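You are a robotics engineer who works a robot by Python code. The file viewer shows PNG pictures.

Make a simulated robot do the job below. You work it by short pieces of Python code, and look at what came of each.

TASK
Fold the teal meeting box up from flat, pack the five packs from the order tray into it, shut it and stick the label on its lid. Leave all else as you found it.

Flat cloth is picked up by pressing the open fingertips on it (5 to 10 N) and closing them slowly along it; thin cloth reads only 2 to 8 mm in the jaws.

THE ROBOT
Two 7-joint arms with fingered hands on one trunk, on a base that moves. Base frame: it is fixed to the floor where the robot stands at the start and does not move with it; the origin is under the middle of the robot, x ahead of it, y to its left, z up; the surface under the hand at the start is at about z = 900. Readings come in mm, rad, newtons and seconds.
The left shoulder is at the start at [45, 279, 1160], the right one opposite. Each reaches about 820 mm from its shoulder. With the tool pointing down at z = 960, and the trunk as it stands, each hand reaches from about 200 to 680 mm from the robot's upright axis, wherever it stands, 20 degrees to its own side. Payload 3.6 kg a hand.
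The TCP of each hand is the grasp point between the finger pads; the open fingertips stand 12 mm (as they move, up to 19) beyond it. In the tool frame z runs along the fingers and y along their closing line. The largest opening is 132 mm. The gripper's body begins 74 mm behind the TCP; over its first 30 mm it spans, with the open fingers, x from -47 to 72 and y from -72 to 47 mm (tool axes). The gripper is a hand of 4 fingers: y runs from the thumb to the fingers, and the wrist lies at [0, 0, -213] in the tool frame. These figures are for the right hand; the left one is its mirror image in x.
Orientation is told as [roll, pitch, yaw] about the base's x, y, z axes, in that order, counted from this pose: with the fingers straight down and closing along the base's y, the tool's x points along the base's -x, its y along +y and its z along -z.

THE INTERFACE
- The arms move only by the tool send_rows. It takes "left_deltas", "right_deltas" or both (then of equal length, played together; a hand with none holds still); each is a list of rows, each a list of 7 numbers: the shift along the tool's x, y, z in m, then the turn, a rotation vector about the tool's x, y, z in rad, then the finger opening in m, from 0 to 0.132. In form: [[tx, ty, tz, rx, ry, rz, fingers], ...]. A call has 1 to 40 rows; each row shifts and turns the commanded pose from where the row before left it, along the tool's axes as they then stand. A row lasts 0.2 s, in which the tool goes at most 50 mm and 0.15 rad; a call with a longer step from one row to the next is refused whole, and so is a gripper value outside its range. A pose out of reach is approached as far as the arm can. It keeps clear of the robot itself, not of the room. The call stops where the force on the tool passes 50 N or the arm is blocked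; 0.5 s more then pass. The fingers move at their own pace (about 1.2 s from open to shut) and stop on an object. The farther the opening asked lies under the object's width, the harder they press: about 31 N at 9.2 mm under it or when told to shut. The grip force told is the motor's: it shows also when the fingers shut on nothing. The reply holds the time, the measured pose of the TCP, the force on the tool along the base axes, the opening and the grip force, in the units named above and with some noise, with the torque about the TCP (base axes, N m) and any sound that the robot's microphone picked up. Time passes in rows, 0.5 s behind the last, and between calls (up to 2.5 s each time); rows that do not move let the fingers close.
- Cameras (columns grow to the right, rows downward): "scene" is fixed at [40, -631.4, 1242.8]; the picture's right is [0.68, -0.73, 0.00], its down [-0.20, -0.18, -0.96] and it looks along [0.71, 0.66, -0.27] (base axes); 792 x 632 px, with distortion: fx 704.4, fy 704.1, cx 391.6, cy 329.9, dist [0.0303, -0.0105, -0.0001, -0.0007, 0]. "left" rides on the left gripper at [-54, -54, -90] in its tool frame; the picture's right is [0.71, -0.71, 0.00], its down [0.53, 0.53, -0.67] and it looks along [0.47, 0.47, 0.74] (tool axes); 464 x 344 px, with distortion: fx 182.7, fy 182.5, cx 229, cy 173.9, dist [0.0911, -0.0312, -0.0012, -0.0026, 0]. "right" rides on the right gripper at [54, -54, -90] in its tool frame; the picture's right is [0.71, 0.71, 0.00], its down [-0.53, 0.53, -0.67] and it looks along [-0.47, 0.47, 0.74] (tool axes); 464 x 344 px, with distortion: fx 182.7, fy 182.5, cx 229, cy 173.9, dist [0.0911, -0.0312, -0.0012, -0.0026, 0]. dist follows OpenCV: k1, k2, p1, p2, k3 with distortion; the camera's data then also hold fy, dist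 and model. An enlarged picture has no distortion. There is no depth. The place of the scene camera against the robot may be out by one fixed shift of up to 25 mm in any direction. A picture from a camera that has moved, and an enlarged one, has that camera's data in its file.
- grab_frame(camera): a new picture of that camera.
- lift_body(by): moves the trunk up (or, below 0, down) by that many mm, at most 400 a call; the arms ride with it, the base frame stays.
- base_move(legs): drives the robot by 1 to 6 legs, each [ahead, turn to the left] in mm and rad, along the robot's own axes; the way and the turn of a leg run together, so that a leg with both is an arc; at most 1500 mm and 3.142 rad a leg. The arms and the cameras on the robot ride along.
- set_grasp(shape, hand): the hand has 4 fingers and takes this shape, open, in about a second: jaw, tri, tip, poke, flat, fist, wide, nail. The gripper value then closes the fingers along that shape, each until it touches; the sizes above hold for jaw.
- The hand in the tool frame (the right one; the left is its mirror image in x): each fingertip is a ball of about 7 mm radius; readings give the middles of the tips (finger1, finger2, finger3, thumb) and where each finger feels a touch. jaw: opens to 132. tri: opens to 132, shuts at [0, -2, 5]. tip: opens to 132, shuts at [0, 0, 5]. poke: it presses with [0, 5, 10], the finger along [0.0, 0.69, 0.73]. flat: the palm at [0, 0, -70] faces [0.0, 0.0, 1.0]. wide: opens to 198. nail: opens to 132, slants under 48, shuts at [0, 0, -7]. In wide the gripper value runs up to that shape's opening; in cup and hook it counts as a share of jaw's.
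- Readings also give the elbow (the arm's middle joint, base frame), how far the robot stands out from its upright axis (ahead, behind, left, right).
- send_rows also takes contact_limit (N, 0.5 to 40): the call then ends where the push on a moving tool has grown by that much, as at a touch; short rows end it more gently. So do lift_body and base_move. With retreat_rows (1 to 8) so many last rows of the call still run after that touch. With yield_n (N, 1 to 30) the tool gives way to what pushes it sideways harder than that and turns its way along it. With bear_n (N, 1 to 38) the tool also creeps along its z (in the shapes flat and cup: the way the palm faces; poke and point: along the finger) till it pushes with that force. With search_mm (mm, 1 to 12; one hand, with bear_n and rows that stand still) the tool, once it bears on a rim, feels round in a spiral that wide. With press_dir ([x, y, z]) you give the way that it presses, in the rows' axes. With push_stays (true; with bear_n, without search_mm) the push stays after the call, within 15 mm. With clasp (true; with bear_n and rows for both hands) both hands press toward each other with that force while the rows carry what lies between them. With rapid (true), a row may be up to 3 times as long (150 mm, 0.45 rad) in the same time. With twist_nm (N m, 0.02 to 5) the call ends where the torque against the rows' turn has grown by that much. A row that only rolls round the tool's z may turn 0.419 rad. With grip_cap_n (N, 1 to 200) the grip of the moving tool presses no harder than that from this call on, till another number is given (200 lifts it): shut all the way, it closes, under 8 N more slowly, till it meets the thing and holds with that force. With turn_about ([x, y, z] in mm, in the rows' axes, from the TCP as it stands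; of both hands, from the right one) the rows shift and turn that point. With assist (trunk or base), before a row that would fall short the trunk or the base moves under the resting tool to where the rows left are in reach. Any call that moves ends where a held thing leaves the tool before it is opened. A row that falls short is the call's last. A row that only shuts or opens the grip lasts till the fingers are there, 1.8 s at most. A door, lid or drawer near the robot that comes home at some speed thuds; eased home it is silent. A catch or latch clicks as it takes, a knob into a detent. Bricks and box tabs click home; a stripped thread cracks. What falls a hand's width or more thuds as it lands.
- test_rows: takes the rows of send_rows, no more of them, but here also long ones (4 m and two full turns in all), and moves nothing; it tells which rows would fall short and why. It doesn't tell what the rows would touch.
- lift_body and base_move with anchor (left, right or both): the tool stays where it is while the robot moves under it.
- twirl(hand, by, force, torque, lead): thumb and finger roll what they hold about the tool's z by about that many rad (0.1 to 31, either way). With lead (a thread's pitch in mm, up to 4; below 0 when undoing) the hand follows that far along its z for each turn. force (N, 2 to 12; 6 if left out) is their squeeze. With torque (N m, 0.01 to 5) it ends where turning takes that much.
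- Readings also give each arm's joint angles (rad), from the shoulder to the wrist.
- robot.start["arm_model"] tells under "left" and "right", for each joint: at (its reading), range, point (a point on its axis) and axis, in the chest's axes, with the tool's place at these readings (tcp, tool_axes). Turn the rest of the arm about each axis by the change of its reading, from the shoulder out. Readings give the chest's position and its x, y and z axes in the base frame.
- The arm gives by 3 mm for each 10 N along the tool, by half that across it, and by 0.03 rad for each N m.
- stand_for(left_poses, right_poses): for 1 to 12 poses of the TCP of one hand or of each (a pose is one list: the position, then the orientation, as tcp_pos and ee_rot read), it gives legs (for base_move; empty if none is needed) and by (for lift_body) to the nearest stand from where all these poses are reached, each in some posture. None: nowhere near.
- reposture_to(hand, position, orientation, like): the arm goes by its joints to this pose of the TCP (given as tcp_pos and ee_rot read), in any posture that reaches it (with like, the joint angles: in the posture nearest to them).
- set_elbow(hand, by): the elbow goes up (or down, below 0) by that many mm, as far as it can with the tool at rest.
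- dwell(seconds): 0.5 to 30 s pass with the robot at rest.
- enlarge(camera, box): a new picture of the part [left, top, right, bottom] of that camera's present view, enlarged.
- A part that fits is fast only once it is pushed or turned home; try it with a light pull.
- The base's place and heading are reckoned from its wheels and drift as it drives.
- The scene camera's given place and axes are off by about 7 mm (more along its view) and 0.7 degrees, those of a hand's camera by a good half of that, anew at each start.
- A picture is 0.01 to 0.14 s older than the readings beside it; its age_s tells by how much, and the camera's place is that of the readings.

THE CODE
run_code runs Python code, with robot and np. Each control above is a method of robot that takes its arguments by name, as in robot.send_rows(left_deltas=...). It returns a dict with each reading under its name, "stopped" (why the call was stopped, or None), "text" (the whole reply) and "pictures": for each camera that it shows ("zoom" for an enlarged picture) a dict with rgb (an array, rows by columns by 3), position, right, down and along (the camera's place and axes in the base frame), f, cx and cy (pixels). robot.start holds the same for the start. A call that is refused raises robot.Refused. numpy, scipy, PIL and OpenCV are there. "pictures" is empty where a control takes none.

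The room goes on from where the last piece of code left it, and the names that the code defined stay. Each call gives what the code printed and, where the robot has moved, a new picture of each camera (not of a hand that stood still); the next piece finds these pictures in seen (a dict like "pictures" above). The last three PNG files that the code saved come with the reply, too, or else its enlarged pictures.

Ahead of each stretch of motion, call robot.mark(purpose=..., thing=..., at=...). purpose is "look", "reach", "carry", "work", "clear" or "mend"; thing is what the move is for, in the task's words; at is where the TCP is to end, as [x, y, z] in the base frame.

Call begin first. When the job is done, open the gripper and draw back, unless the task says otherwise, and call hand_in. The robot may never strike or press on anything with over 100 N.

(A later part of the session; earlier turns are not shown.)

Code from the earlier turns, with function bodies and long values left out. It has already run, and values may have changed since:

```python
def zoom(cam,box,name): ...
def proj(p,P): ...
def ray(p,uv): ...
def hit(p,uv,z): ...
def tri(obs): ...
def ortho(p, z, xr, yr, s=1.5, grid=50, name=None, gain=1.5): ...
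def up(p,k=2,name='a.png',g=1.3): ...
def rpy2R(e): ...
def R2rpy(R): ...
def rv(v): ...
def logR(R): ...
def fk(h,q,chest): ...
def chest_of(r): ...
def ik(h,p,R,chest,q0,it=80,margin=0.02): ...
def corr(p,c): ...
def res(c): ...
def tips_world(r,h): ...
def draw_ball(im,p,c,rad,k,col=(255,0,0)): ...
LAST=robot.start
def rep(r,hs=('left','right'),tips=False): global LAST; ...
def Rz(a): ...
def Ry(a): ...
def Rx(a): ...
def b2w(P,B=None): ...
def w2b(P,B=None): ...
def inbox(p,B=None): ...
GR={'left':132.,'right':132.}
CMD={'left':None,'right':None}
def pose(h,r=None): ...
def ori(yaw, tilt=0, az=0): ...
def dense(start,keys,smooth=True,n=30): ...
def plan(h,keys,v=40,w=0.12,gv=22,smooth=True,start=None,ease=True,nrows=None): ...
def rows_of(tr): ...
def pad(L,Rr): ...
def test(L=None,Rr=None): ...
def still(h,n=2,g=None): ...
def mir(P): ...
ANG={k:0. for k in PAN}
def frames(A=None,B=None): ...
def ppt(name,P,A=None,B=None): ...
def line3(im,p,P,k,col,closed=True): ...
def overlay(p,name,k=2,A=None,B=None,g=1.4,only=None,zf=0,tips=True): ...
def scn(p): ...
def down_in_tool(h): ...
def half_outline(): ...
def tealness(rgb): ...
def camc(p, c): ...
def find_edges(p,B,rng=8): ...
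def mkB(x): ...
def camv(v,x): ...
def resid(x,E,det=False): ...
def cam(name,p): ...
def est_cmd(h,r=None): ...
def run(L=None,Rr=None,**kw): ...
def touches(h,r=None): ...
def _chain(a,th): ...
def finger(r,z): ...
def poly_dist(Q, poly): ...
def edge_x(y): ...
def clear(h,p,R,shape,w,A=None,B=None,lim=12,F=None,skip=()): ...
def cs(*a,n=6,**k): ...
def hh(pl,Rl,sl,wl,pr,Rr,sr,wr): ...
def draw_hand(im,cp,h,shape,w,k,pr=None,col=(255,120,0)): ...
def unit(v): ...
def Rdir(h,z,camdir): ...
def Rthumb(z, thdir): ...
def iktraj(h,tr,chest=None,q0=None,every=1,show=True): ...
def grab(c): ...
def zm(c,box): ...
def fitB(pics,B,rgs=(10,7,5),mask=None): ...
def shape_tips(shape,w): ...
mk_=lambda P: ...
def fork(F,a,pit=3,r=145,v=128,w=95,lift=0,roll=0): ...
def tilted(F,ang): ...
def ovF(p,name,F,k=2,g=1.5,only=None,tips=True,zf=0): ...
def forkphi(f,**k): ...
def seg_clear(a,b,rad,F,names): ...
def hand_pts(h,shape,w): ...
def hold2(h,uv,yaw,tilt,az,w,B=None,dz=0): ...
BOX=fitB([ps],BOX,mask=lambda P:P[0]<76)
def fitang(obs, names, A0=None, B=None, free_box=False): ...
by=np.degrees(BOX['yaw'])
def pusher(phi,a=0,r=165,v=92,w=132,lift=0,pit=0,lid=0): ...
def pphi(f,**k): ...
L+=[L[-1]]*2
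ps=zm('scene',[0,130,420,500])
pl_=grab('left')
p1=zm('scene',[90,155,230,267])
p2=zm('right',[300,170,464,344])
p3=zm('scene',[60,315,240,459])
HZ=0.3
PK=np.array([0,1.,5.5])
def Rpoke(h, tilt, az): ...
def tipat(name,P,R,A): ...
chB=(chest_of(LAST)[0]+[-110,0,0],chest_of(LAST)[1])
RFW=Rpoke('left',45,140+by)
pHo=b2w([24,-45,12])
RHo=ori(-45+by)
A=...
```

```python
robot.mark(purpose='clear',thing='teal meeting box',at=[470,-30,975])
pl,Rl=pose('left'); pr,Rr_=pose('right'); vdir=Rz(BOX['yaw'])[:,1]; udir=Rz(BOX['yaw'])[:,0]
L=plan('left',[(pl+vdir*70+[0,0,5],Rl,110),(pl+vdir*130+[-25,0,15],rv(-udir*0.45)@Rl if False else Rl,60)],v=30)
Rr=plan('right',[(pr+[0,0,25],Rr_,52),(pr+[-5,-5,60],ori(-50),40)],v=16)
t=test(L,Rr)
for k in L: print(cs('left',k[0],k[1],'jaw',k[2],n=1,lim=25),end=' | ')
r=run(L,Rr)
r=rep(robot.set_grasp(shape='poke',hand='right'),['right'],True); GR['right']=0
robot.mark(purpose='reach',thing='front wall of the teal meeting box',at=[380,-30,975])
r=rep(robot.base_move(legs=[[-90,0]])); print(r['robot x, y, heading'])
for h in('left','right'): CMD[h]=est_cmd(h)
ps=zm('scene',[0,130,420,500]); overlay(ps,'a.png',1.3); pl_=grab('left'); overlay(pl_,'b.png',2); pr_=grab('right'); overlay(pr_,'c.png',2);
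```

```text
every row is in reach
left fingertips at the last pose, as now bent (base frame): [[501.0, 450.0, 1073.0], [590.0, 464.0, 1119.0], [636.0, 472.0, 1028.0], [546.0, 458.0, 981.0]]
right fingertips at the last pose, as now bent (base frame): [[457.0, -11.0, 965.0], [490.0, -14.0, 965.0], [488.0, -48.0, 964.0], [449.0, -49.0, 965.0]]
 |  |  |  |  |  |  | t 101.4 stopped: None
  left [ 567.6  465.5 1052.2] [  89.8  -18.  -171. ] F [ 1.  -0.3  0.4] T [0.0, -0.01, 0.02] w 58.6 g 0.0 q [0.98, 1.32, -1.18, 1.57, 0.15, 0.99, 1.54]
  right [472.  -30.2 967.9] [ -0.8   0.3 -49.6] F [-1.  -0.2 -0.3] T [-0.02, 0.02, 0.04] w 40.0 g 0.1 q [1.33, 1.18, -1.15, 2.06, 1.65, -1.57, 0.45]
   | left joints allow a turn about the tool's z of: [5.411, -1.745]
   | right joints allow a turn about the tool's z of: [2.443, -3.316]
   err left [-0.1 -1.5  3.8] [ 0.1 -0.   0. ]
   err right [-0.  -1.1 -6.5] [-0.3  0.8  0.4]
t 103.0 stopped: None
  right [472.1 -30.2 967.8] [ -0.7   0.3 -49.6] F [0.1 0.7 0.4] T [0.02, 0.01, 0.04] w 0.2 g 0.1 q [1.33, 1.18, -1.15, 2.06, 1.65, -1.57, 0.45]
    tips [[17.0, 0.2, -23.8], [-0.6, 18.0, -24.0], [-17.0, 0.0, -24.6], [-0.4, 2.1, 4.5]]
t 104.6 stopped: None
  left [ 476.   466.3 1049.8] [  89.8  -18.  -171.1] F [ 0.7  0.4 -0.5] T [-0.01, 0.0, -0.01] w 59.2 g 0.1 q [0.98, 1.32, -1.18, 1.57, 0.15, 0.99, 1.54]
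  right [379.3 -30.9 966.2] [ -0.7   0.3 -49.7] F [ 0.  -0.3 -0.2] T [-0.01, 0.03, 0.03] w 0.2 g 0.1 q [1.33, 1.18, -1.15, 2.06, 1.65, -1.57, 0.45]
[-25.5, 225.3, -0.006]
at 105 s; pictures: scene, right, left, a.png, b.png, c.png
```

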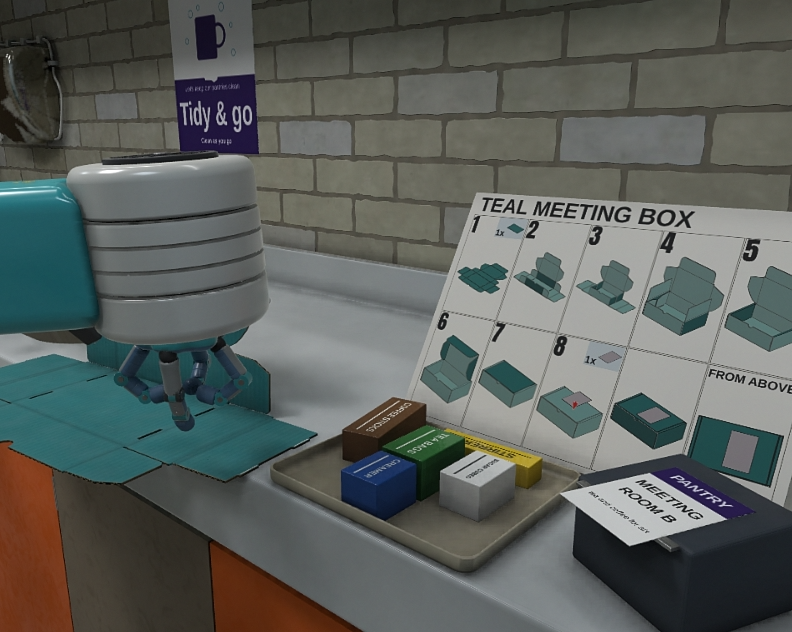

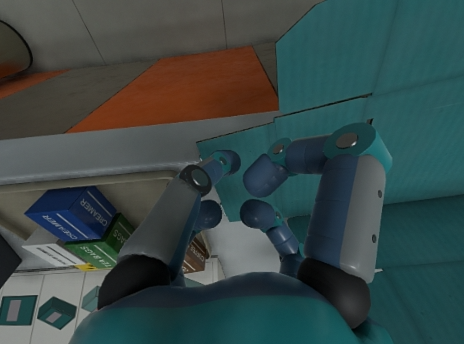

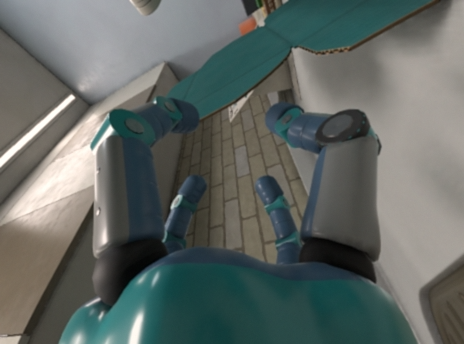

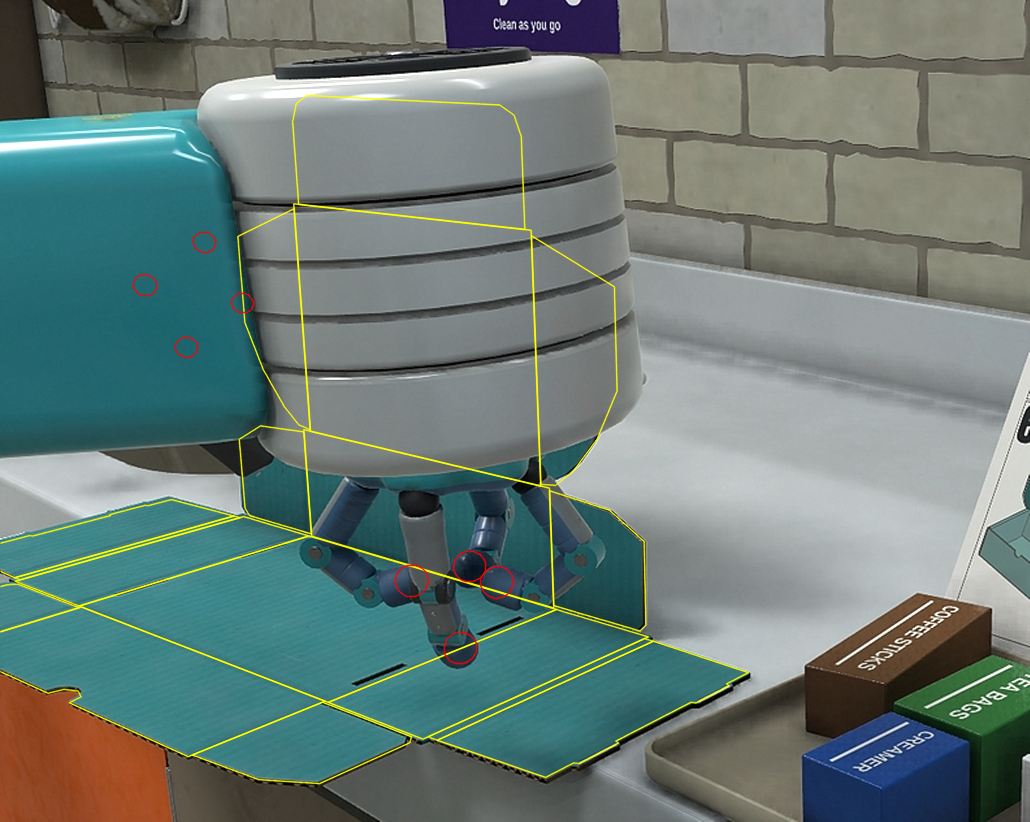

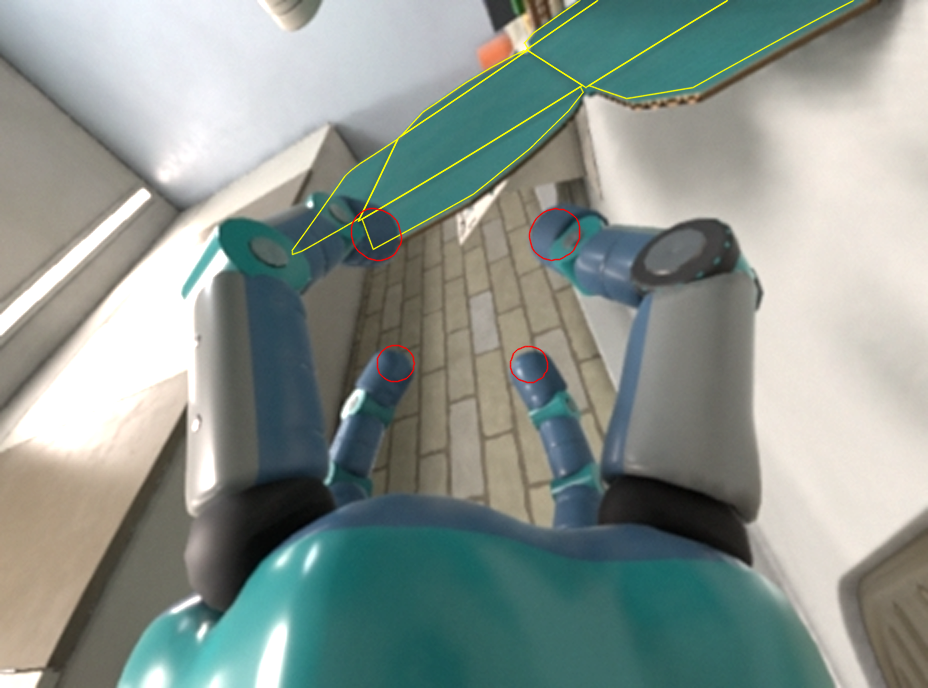

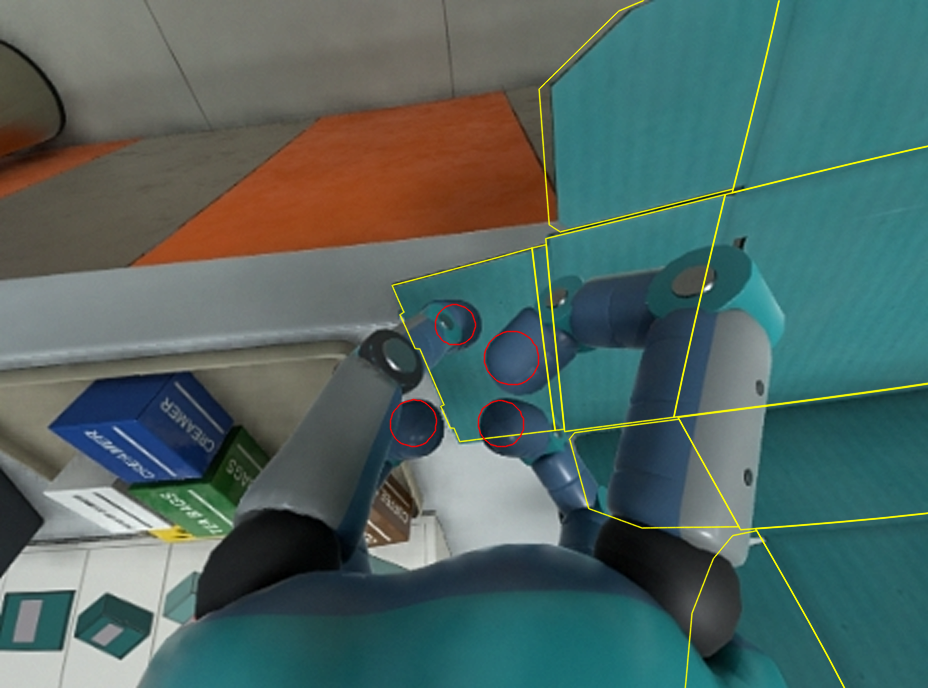

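```python
BOX['c']=BOX['c']+[0,1.5,0]
robot.mark(purpose='reach',thing='front wall of the teal meeting box',at=[268,140,893])
pl,Rl=CMD['left']; pr,Rr_=CMD['right']
RHo=ori(135+by); pHo=b2w([26,52,12+4])
L=plan('left',[(b2w([35,225,135]),Rdir('left',Rz(BOX['yaw'])@np.array([0,-0.85,-0.5]),Rz(BOX['yaw'])@np.array([-1,0.4,-0.1])),55),(b2w([12,120,75]),Rdir('left',Rz(BOX['yaw'])@np.array([0,-0.4,-0.9]),Rz(BOX['yaw'])@np.array([-0.6,1,0])),50),(pHo+[-4,6,18],RHo,50),(pHo,RHo,50)],v=30,w=0.13)
RFW=Rpoke('right',25,180+by)
p0=tipat('front',(-166,-45,-14),RFW,{'front':0}); p1=tipat('front',(-139,-45,-14),RFW,{'front':0})
Rr=plan('right',[(p0+[10,-50,55],ori(-70,15,189)),(p0+[-3,0,15],RFW),(p0,RFW),(p1,RFW)],v=20,w=0.1)
t=test(L,Rr)
for k in L: print(cs('left',k[0],k[1],'jaw',k[2],n=1,lim=20),end=' | ')
print()
for k in Rr: print(cs('right',k[0],k[1],'poke',0,n=1,lim=20),end=' | ')
print()
for f in (0,20,45,70,90,110,131):
    A={'front':f}; p=tipat('front',(-139,-45,-10),RFW,A)
    print(f,p,cs('right',p,RFW,'poke',0,A),'|',cs('left',pHo-[0,0,4],RHo,'jaw',50,A,skip=('base',),lim=15),hh(pHo,RHo,'jaw',50,p,RFW,'poke',0))
```

```text
right hand would fall short: row 10 (row 10: joint 4, 6 at its end (1 is at the shoulder); short by 9.0 mm and 0.035 rad; another posture of the arm reaches the last pose; with assist the robot looks for a place from which the rows are in reach)
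left fingertips at the last pose, as now bent (base frame): [[411.0, 287.0, 914.0], [419.0, 236.0, 914.0], [469.0, 244.0, 914.0], [462.0, 296.0, 913.0]]
right fingertips at the last pose, as now bent (base frame): [[275.0, 163.0, 919.0], [295.0, 146.0, 927.0], [281.0, 124.0, 919.0], [292.0, 145.0, 890.0]]
 |  |  |  |  |  |  |  |  | f3.M-fL:16 | f3.M-fL:4 | f3.M-fL:3 | f3.M-fL:7 | f3.M-fL:9 | f3.M-lid:10 | f3.M-lid:10 | f3.M-lid:10 | f3.M-lid:10 | f3.M-back:9 | f1.tip-base:4 | 
 |  |  |  |  |  |  |  |  |  |  |  | th.tip-front:13 | th.tip-front:12 | th.D-front:3 | f1.D-front:-1 | 
0 [290.8 143.9 897.1] th.D-front:-3 th.tip-front:0 | f1.tip-table:3 f3.M-back:6 th.M-back:6 palm-lid:9 wrist-tuck:9 wrist-lid:9 (94, 'f2.M', 'f2.M')
20 [291.1 144.  918.9] th.tip-front:0 th.D-front:0 | f1.tip-table:3 f3.M-back:6 th.M-back:6 palm-lid:9 wrist-tuck:9 wrist-lid:9 (96, 'f2.M', 'f2.M')
45 [301.6 145.7 944. ] th.tip-front:0 th.D-front:3 | f1.tip-table:3 f3.M-back:6 th.M-back:6 palm-lid:9 wrist-tuck:9 wrist-lid:9 (95, 'f2.P', 'f2.M')
70 [321.6 148.9 962.2] th.tip-front:0 th.D-front:4 | f1.tip-table:3 f3.M-back:6 th.M-back:6 palm-lid:9 wrist-tuck:9 wrist-lid:9 (85, 'palm', 'f2.M')
90 [342.  152.2 969.5] th.tip-front:0 th.D-front:5 | f1.tip-table:3 f3.M-back:6 th.M-back:6 palm-lid:9 wrist-tuck:9 wrist-lid:9 (71, 'palm', 'f2.M')
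110 [363.6 155.7 969.3] th.tip-front:0 th.D-front:5 | f1.tip-table:3 f3.M-back:6 th.M-back:6 palm-lid:9 wrist-tuck:9 wrist-lid:9 (59, 'palm', 'f2.M')
131 [384.7 159.1 961. ] th.tip-front:-0 th.D-front:4 | f1.tip-table:3 f3.M-back:6 th.M-back:6 palm-lid:9 wrist-tuck:9 wrist-lid:9 (38, 'f2.P', 'f1.M')
at 105 s; pictures: scene
```

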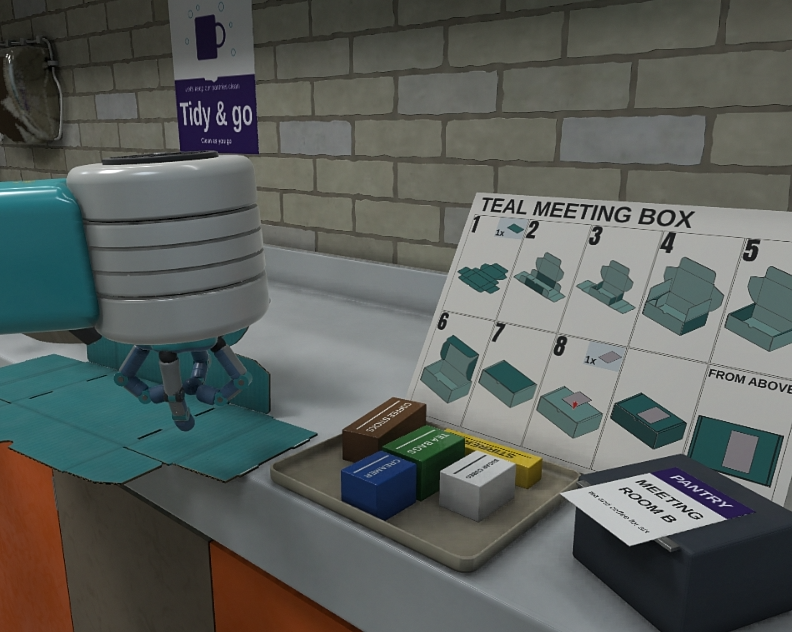

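```python
L=plan('left',[(b2w([18,228,135]),Rdir('left',Rz(BOX['yaw'])@np.array([0,-0.85,-0.5]),Rz(BOX['yaw'])@np.array([-1,0.4,-0.1])),55),(b2w([0,125,78]),Rdir('left',Rz(BOX['yaw'])@np.array([0,-0.4,-0.9]),Rz(BOX['yaw'])@np.array([-0.6,1,0])),50),(pHo+[-6,6,18],RHo,50),(pHo,RHo,50)],v=30,w=0.13)
p0=tipat('front',(-164,-38,-13),RFW,{'front':0}); p1=tipat('front',(-140,-38,-13),RFW,{'front':0})
Rr=plan('right',[(p0+[45,-25,45],ori(-70,15,189)),(p0+[0,0,22],RFW),(p0,RFW),(p1,RFW)],v=16,w=0.1)
t=test(L,Rr)
for k in L: print(cs('left',k[0],k[1],'jaw',k[2],n=1,lim=20),end=' | ')
print()
for k in Rr: print(cs('right',k[0],k[1],'poke',0,n=1,lim=20),end=' | ')
if 'every row' in t['text']:
    r=run(L,Rr)
    robot.mark(purpose='work',thing='teal meeting box',at=list(pHo))
    r=run(still('left',7),bear_n=28,push_stays=True,tips=True)
    print([None if x is None else w2b(x) for x in touches('left')])
    overlay(grab('left'),'b.png',2); overlay(grab('right'),'c.png',2)
```

```text
every row is in reach
left fingertips at the last pose, as now bent (base frame): [[411.0, 286.0, 914.0], [419.0, 236.0, 914.0], [469.0, 244.0, 914.0], [462.0, 295.0, 913.0]]
right fingertips at the last pose, as now bent (base frame): [[273.0, 170.0, 920.0], [293.0, 153.0, 928.0], [280.0, 131.0, 920.0], [290.0, 152.0, 891.0]]
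 |  |  |  |  |  |  |  |  |  | f3.M-fL:16 | f3.M-fL:16 | f3.M-fL:19 |  |  | f3.M-lid:19 | f3.M-lid:16 | f3.M-lid:14 | f3.M-back:11 | f1.tip-base:4 | 
 |  |  |  |  |  |  |  |  |  |  |  |  | th.tip-front:19 | th.tip-front:15 | th.tip-front:11 | th.tip-front:6 | th.tip-front:9 | th.D-front:2 | f3.D-front:0 | t 109.6 stopped: None
  left [439.  265.5 920.2] [  0.2  -0.2 144.5] F [-0.7  0.1  0.2] T [-0.04, 0.01, 0.02] w 50.5 g 0.1 q [1.83, 0.51, -1.77, 1.51, -1.23, 1.15, 2.2]
  right [289.1 150.1 895.5] [ 25.   -0.1 -80.7] F [-0.4  0.2  1.2] T [-0.01, -0.02, -0.01] w 0.2 g 0.0 q [1.39, 0.56, -1.48, 2.41, 0.9, -1.66, 1.96]
   | left joints allow a turn about the tool's z of: [5.236, -1.222]
   | right joints allow a turn about the tool's z of: [1.396, -4.538]
   err left [-2.5 -1.   1.7] [-0.1  0.3  0.4]
   err right [ 0.4 -0.6  1.4] [-0.1 -0.   0.2]
t 111.5 stopped: None
  left [440.9 266.5 913. ] [ -1.5   0.3 144.6] F [-0.8  8.  23. ] T [0.4, -0.24, 0.14] w 46.5 g 1.7 q [1.82, 0.49, -1.79, 1.51, -1.26, 1.14, 2.22]
    tips [[-21.4, 0.9, 2.4], [-0.1, 21.0, 2.5], [21.1, -0.2, 1.6], [-0.6, -27.2, 3.6]]
   | left_touch: [[-19.2, 4.2, 9.0], [-1.1, 18.4, 9.0], [18.4, 4.2, 10.5], [-1.5, -30.5, 9.4]]
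   | right_touch: [-, -, -, [0.0, -1.8, -5.6]]
   | left joints allow a turn about the tool's z of: [5.236, -1.222]
   err left [ 1.9  1.  -7.2] [ 1.1 -1.4  0.1]
[array([ 9. , 62.7,  1.3]), array([11.9, 39.9,  1. ]), array([35.8, 36.4,  0. ]), array([45.9, 75.1,  1.9])]
at 111 s; pictures: scene, right, left, b.png, c.png
```

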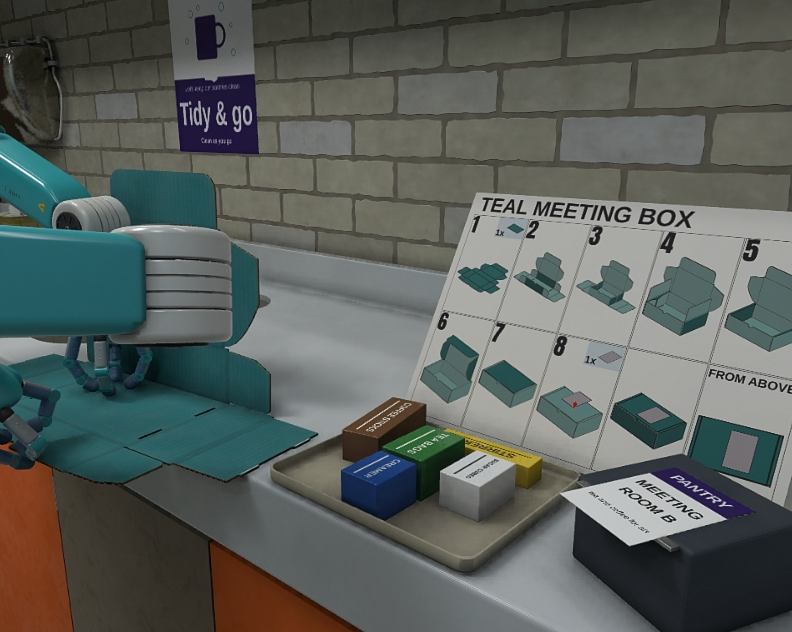

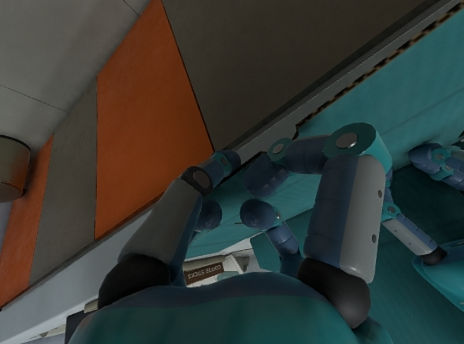

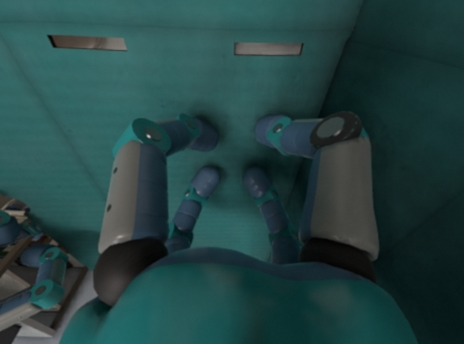

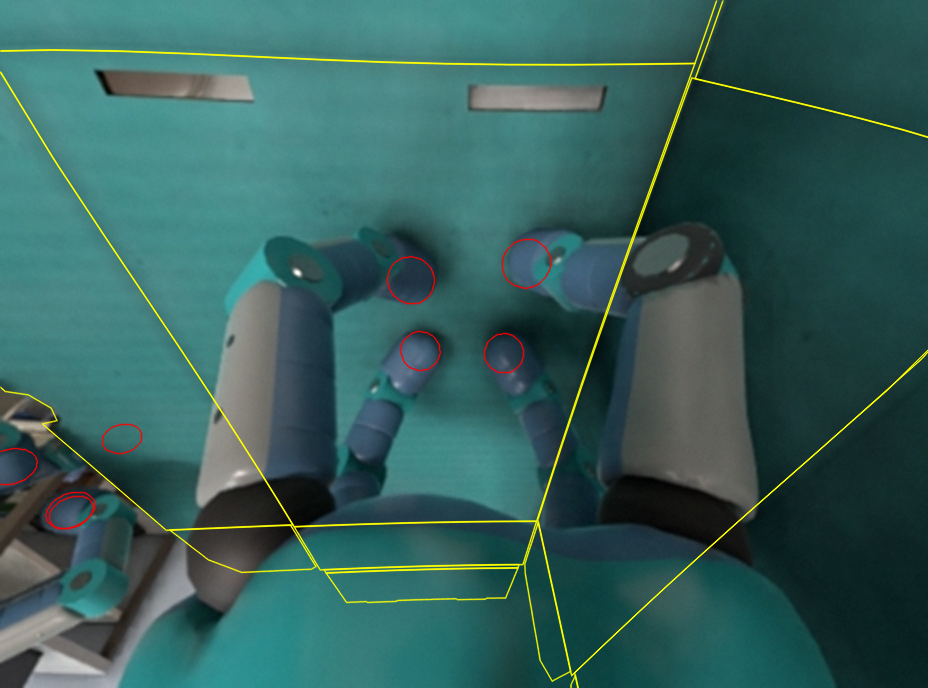

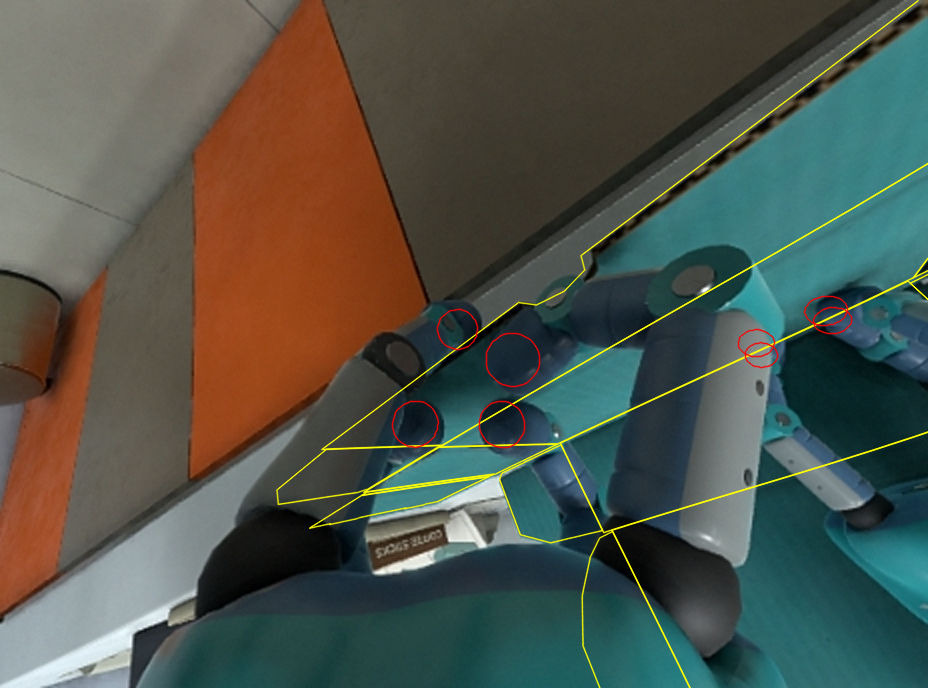

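```python
print(w2b(touches('right')[3]),w2b(tips_world(LAST,'right')[3]))
robot.mark(purpose='work',thing='front wall of the teal meeting box',at=[384,165,961])
def fw(f,r_=60): return (tipat('front',(-77-r_,-38,-10),RFW,{'front':f}),RFW)
Rr=plan('right',[fw(f,r_) for f,r_ in ((12,62),(25,61),(40,60),(55,59),(70,59),(85,59),(100,59),(115,59),(129,59))],v=9); Rr+=[Rr[-1]]*3
r=run(None,Rr,tips=True); rep(r,['left'])
tp=w2b(tips_world(r,'right')[3]); print(tp,np.degrees(np.arctan2(tp[2]-HZ,-77-tp[0]))+np.degrees(np.arcsin(10.3/np.hypot(tp[0]+77,tp[2]))))
A={'front':129}
overlay(zm('scene',[0,300,300,500]),'a.png',1.3,A); overlay(grab('left'),'b.png',2,A);
```

```text
[-148.   -37.2   -3.5] [-141.7  -37.9  -11.8]
t 116.0 stopped: None
  right [377.  167.3 966. ] [ 25.3   0.2 -80.7] F [-2.6 -0.5  2.7] T [0.04, -0.02, 0.02] w 0.2 g 0.0 q [1.53, 0.65, -1.32, 2.15, 1.14, -1.54, 1.66]
    tips [[20.2, 0.0, -26.2], [0.2, 18.8, -27.0], [-18.6, -0.6, -26.8], [0.1, 2.2, 4.2]]
   | left_touch: [[-22.7, 2.7, 9.8], [-1.5, 23.1, 10.3], [24.2, 2.1, 11.2], [-2.3, -31.0, 11.0]]
   | right_touch: [-, -, -, [0.1, 2.7, 12.3]]
   | right joints allow a turn about the tool's z of: [1.571, -4.887]
   err right [-2.9  1.9  6.2] [ 0.2 -0.2  0.1]
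t 116.0 stopped: None
  left [441.2 265.7 913.4] [ -0.9   0.7 144.5] F [ 1.7  5.6 28.4] T [0.36, -0.11, 0.11] w 49.6 g 0.1 q [1.82, 0.5, -1.79, 1.51, -1.26, 1.13, 2.21]
   | left_touch: [[-22.7, 2.7, 9.8], [-1.5, 23.1, 10.3], [24.2, 2.1, 11.2], [-2.3, -31.0, 11.0]]
   | right_touch: [-, -, -, [0.1, 2.7, 12.3]]
   | right joints allow a turn about the tool's z of: [1.571, -4.887]
[-49.7 -35.5  60.6] 123.26910443032524
at 116 s; pictures: scene, right, left, a.png, b.png
```

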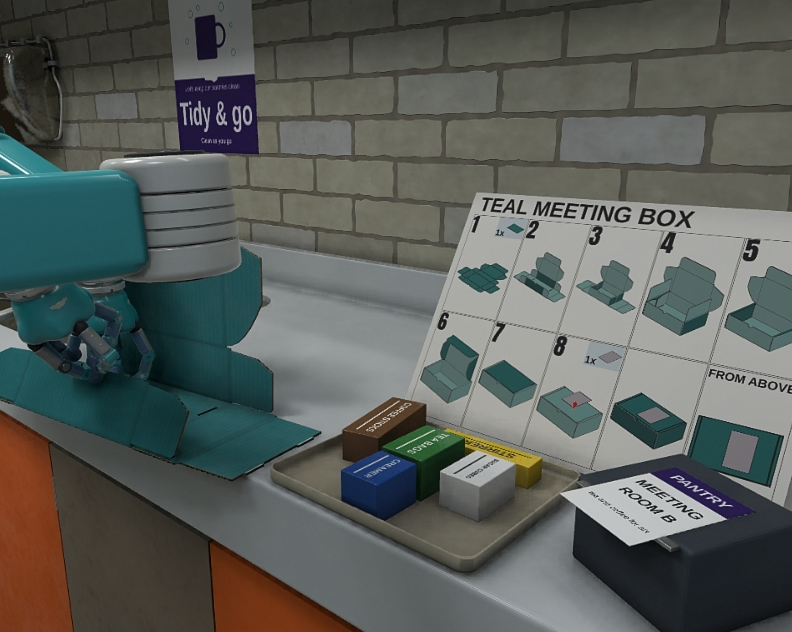

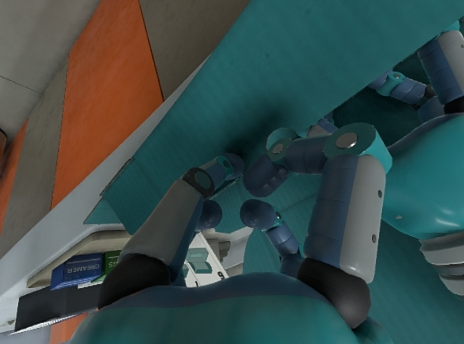

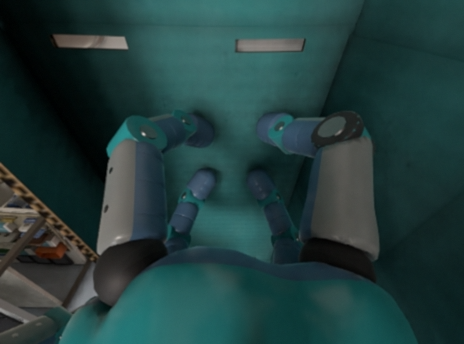

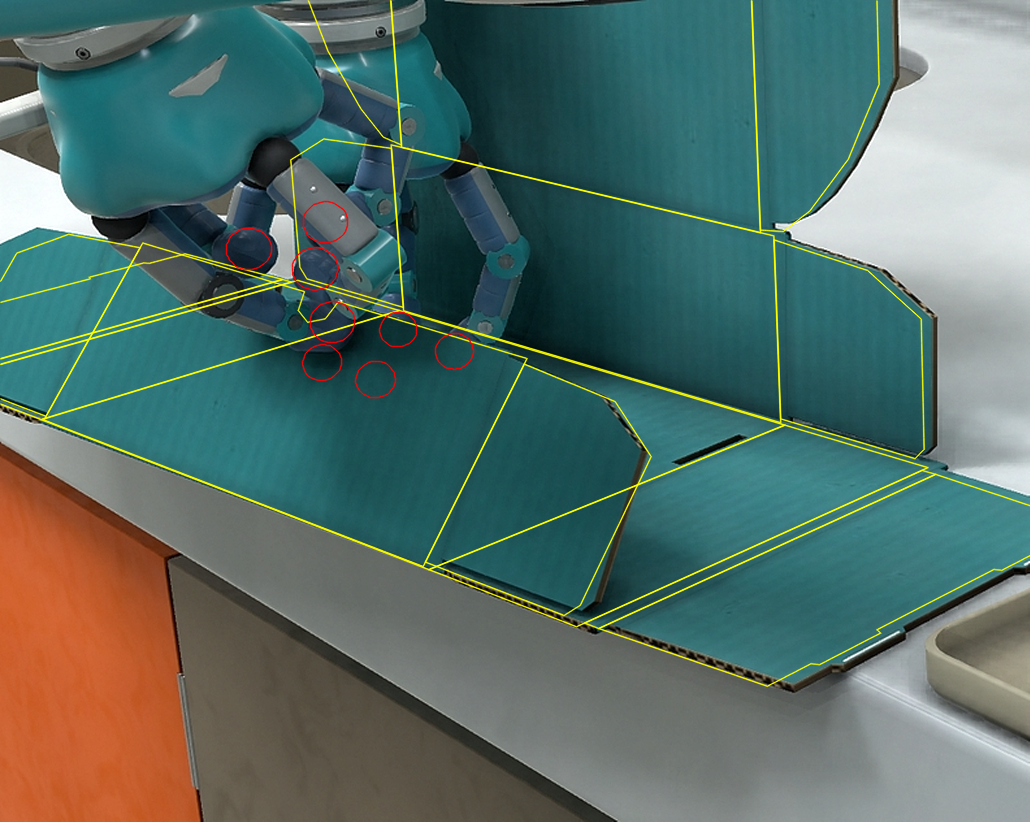

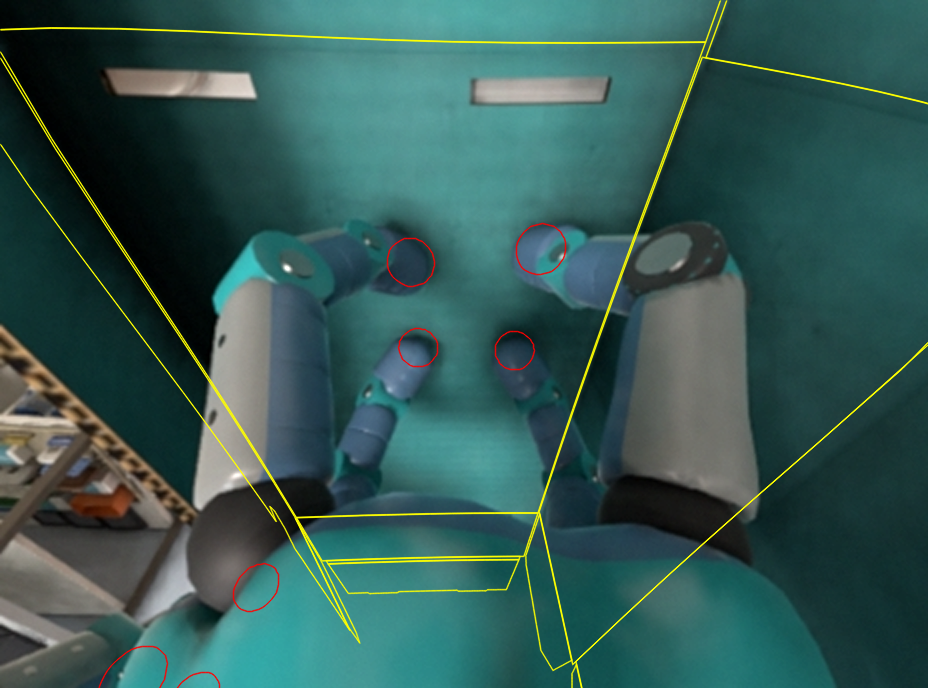

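```python
ps=zm('scene',[0,300,340,500]); up(ps,1.3,'a.png',1.8)
def fitB2(pics,B,mask,**k): return fitB(pics,B,mask=mask,**k)
Bn=fitB([ps],BOX,mask=lambda P:abs(P[0])<76 and P[1]<-190)
overlay(ps,'b.png',1.3,{'front':122},Bn,zf=0,tips=False);
r=rep(robot.dwell(seconds=0.5),['right'],True)
```

```text
fit [426.1 206.8] 10.15 [(15, 0.09)]
t 116.5 stopped: None
  right [377.3 166.7 967.3] [ 25.4   0.2 -80.7] F [ 0.1 -0.4  4.4] T [-0.06, -0.04, 0.02] w 0.2 g 0.0 q [1.54, 0.65, -1.32, 2.15, 1.14, -1.54, 1.66]
    tips [[20.2, 0.0, -26.2], [0.2, 18.8, -27.0], [-18.6, -0.6, -26.8], [0.1, 2.2, 4.2]]
   | left_touch: [[-22.9, 2.2, 10.2], [-2.5, 23.3, 10.0], [24.3, 2.9, 11.0], [-2.3, -31.2, 11.5]]
   | right_touch: [-, -, -, [-1.0, 2.7, 11.8]]
at 116 s; pictures: scene, a.png, b.png
```

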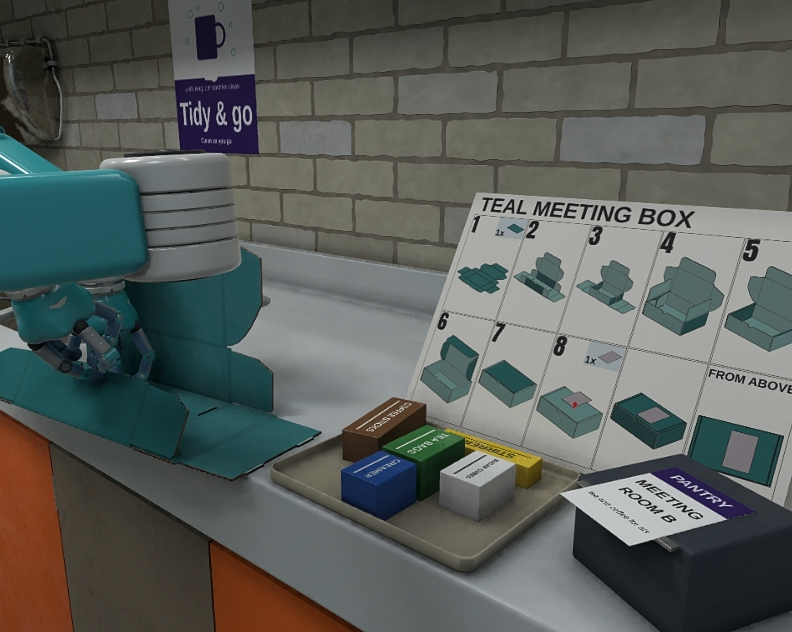

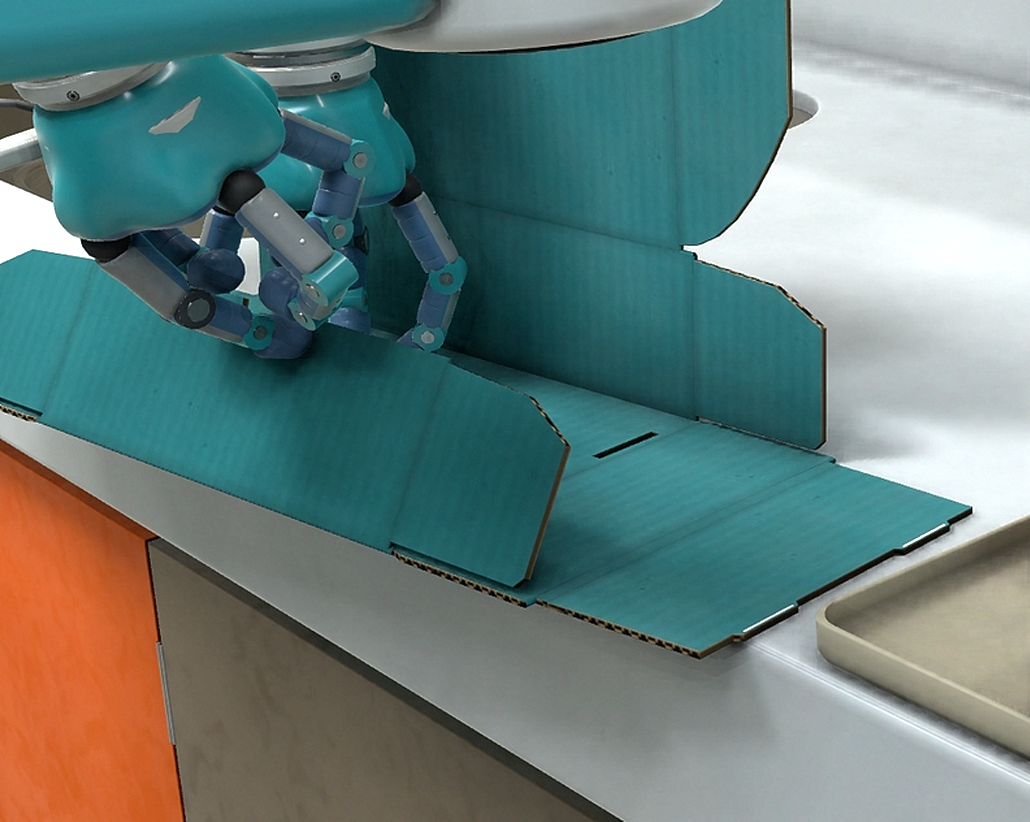

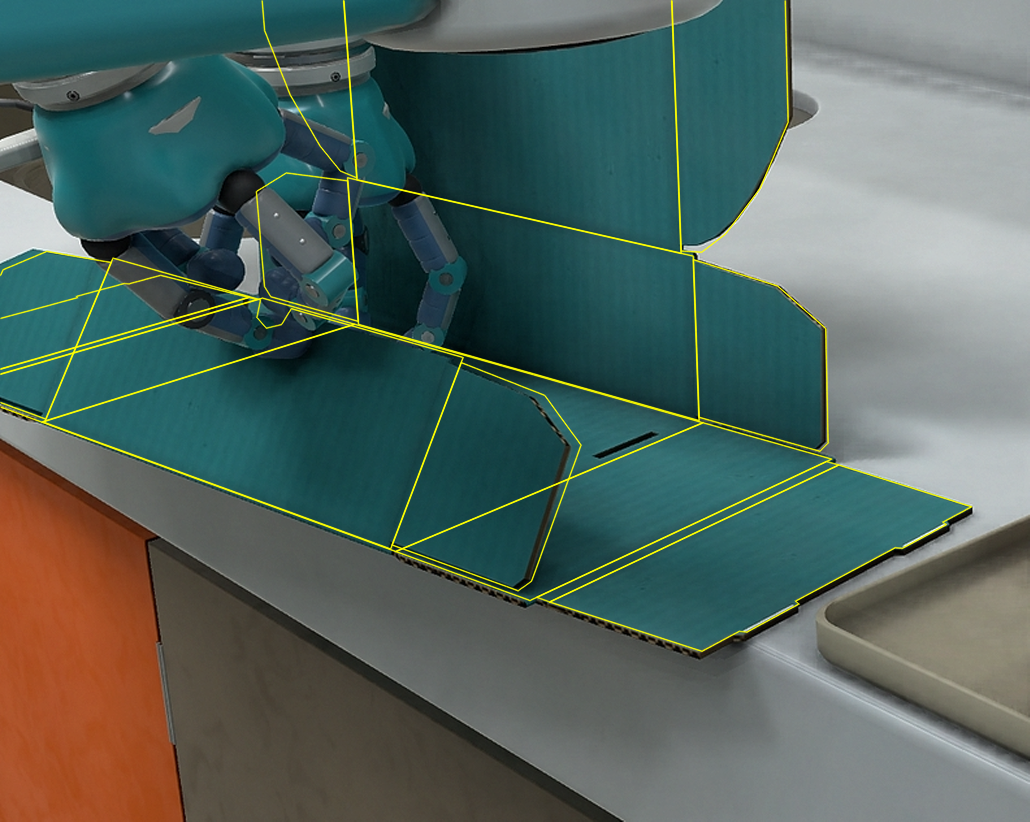

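```python
BOX=Bn; BOX['c']=BOX['c']+[0,1.5,0]; by=np.degrees(BOX['yaw']); CMD['right']=est_cmd('right')
def ang_front(r):
    tp=w2b(tips_world(r,'right')[3]); return np.degrees(np.arctan2(tp[2]-HZ,-77-tp[0]))+np.degrees(np.arcsin(10.3/np.hypot(tp[0]+77,tp[2])))
print(ang_front(LAST))
Rr=plan('right',[(fw(132,61)[0],CMD['right'][1])],v=5); Rr+=[Rr[-1]]*2
r=run(None,Rr); print(ang_front(r))
ps=zm('scene',[0,300,340,500]); overlay(ps,'b.png',1.3,{'front':129},dict(c=BOX['c']-[0,1.5,0],yaw=BOX['yaw']),tips=False);
```

```text
121.25740202277247
t 118.2 stopped: None
  right [385.1 161.3 958.2] [ 25.    0.1 -80.6] F [-4.7 -0.2  2.1] T [0.0, 0.05, 0.01] w 0.2 g 0.1 q [1.52, 0.67, -1.32, 2.14, 1.13, -1.52, 1.63]
   | left_touch: [[-23.3, 2.7, 10.1], [-2.4, 23.6, 10.1], [23.3, 2.5, 11.7], [-1.7, -31.0, 11.7]]
   | right_touch: [-, -, -, [0.3, -2.4, 14.6]]
   | right joints allow a turn about the tool's z of: [1.745, -4.887]
   err right [-1.6 -1.4 -1.5] [-0.2  0.3  0.2]
132.35874262209123
at 118 s; pictures: scene, right, b.png
```

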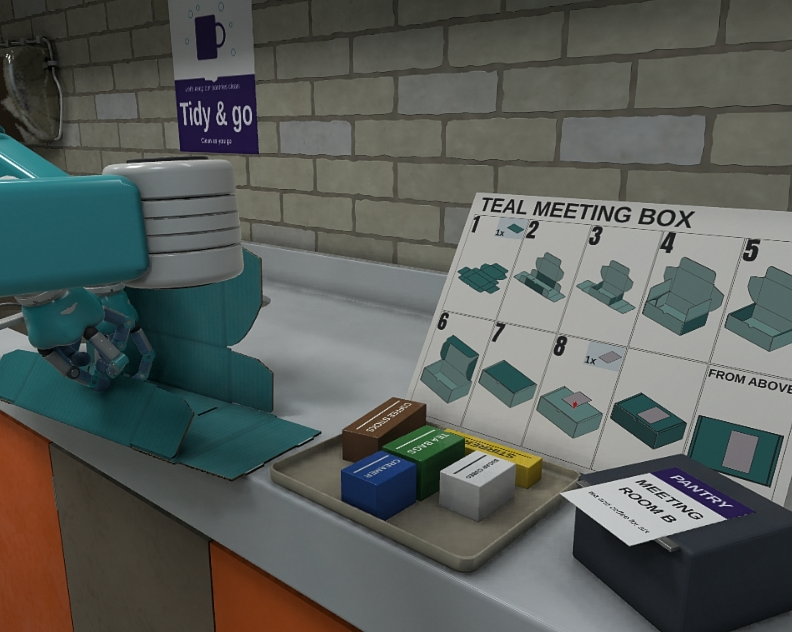

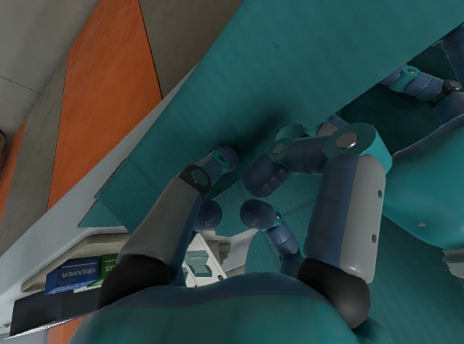

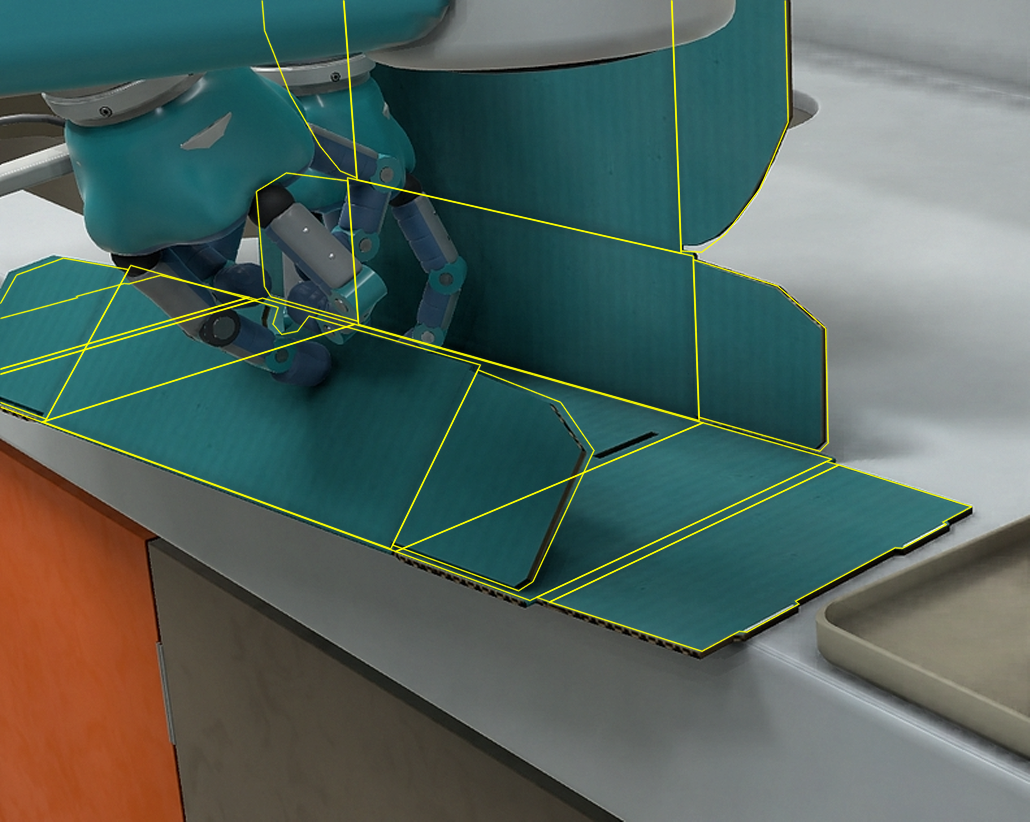

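```python
robot.mark(purpose='clear',thing='front wall of the teal meeting box',at=list(fw(72)[0].round()))
Rr=plan('right',[fw(f,61) for f in (115,95,72)],v=14); Rr+=[Rr[-1]]*2
r=run(None,Rr); print(ang_front(r))
SB=lambda: dict(c=BOX['c']-[0,1.5,0],yaw=BOX['yaw'])
ps=zm('scene',[0,300,340,500]); overlay(ps,'a.png',1.3,{'front':88},SB(),tips=False); pl_=grab('left'); overlay(pl_,'b.png',2,{'front':88}); pr_=grab('right'); overlay(pr_,'c.png',2,{'front':88});
```

```text
t 120.5 stopped: None
  right [329.  151.9 958.9] [ 24.9  -0.2 -81.1] F [-0.6 -0.2 -0.1] T [0.01, 0.0, 0.01] w 0.2 g 0.1 q [1.51, 0.66, -1.32, 2.33, 1.12, -1.62, 1.81]
   | left_touch: [[-22.8, 3.2, 10.7], [-2.4, 22.5, 10.0], [24.5, 3.2, 10.8], [-1.8, -30.9, 11.0]]
   | right joints allow a turn about the tool's z of: [1.396, -6.109]
   err right [ 3.3  0.1 -3.4] [-0.2  0.  -0.3]
72.93097769159093
at 121 s; pictures: scene, right, a.png, b.png, c.png
```

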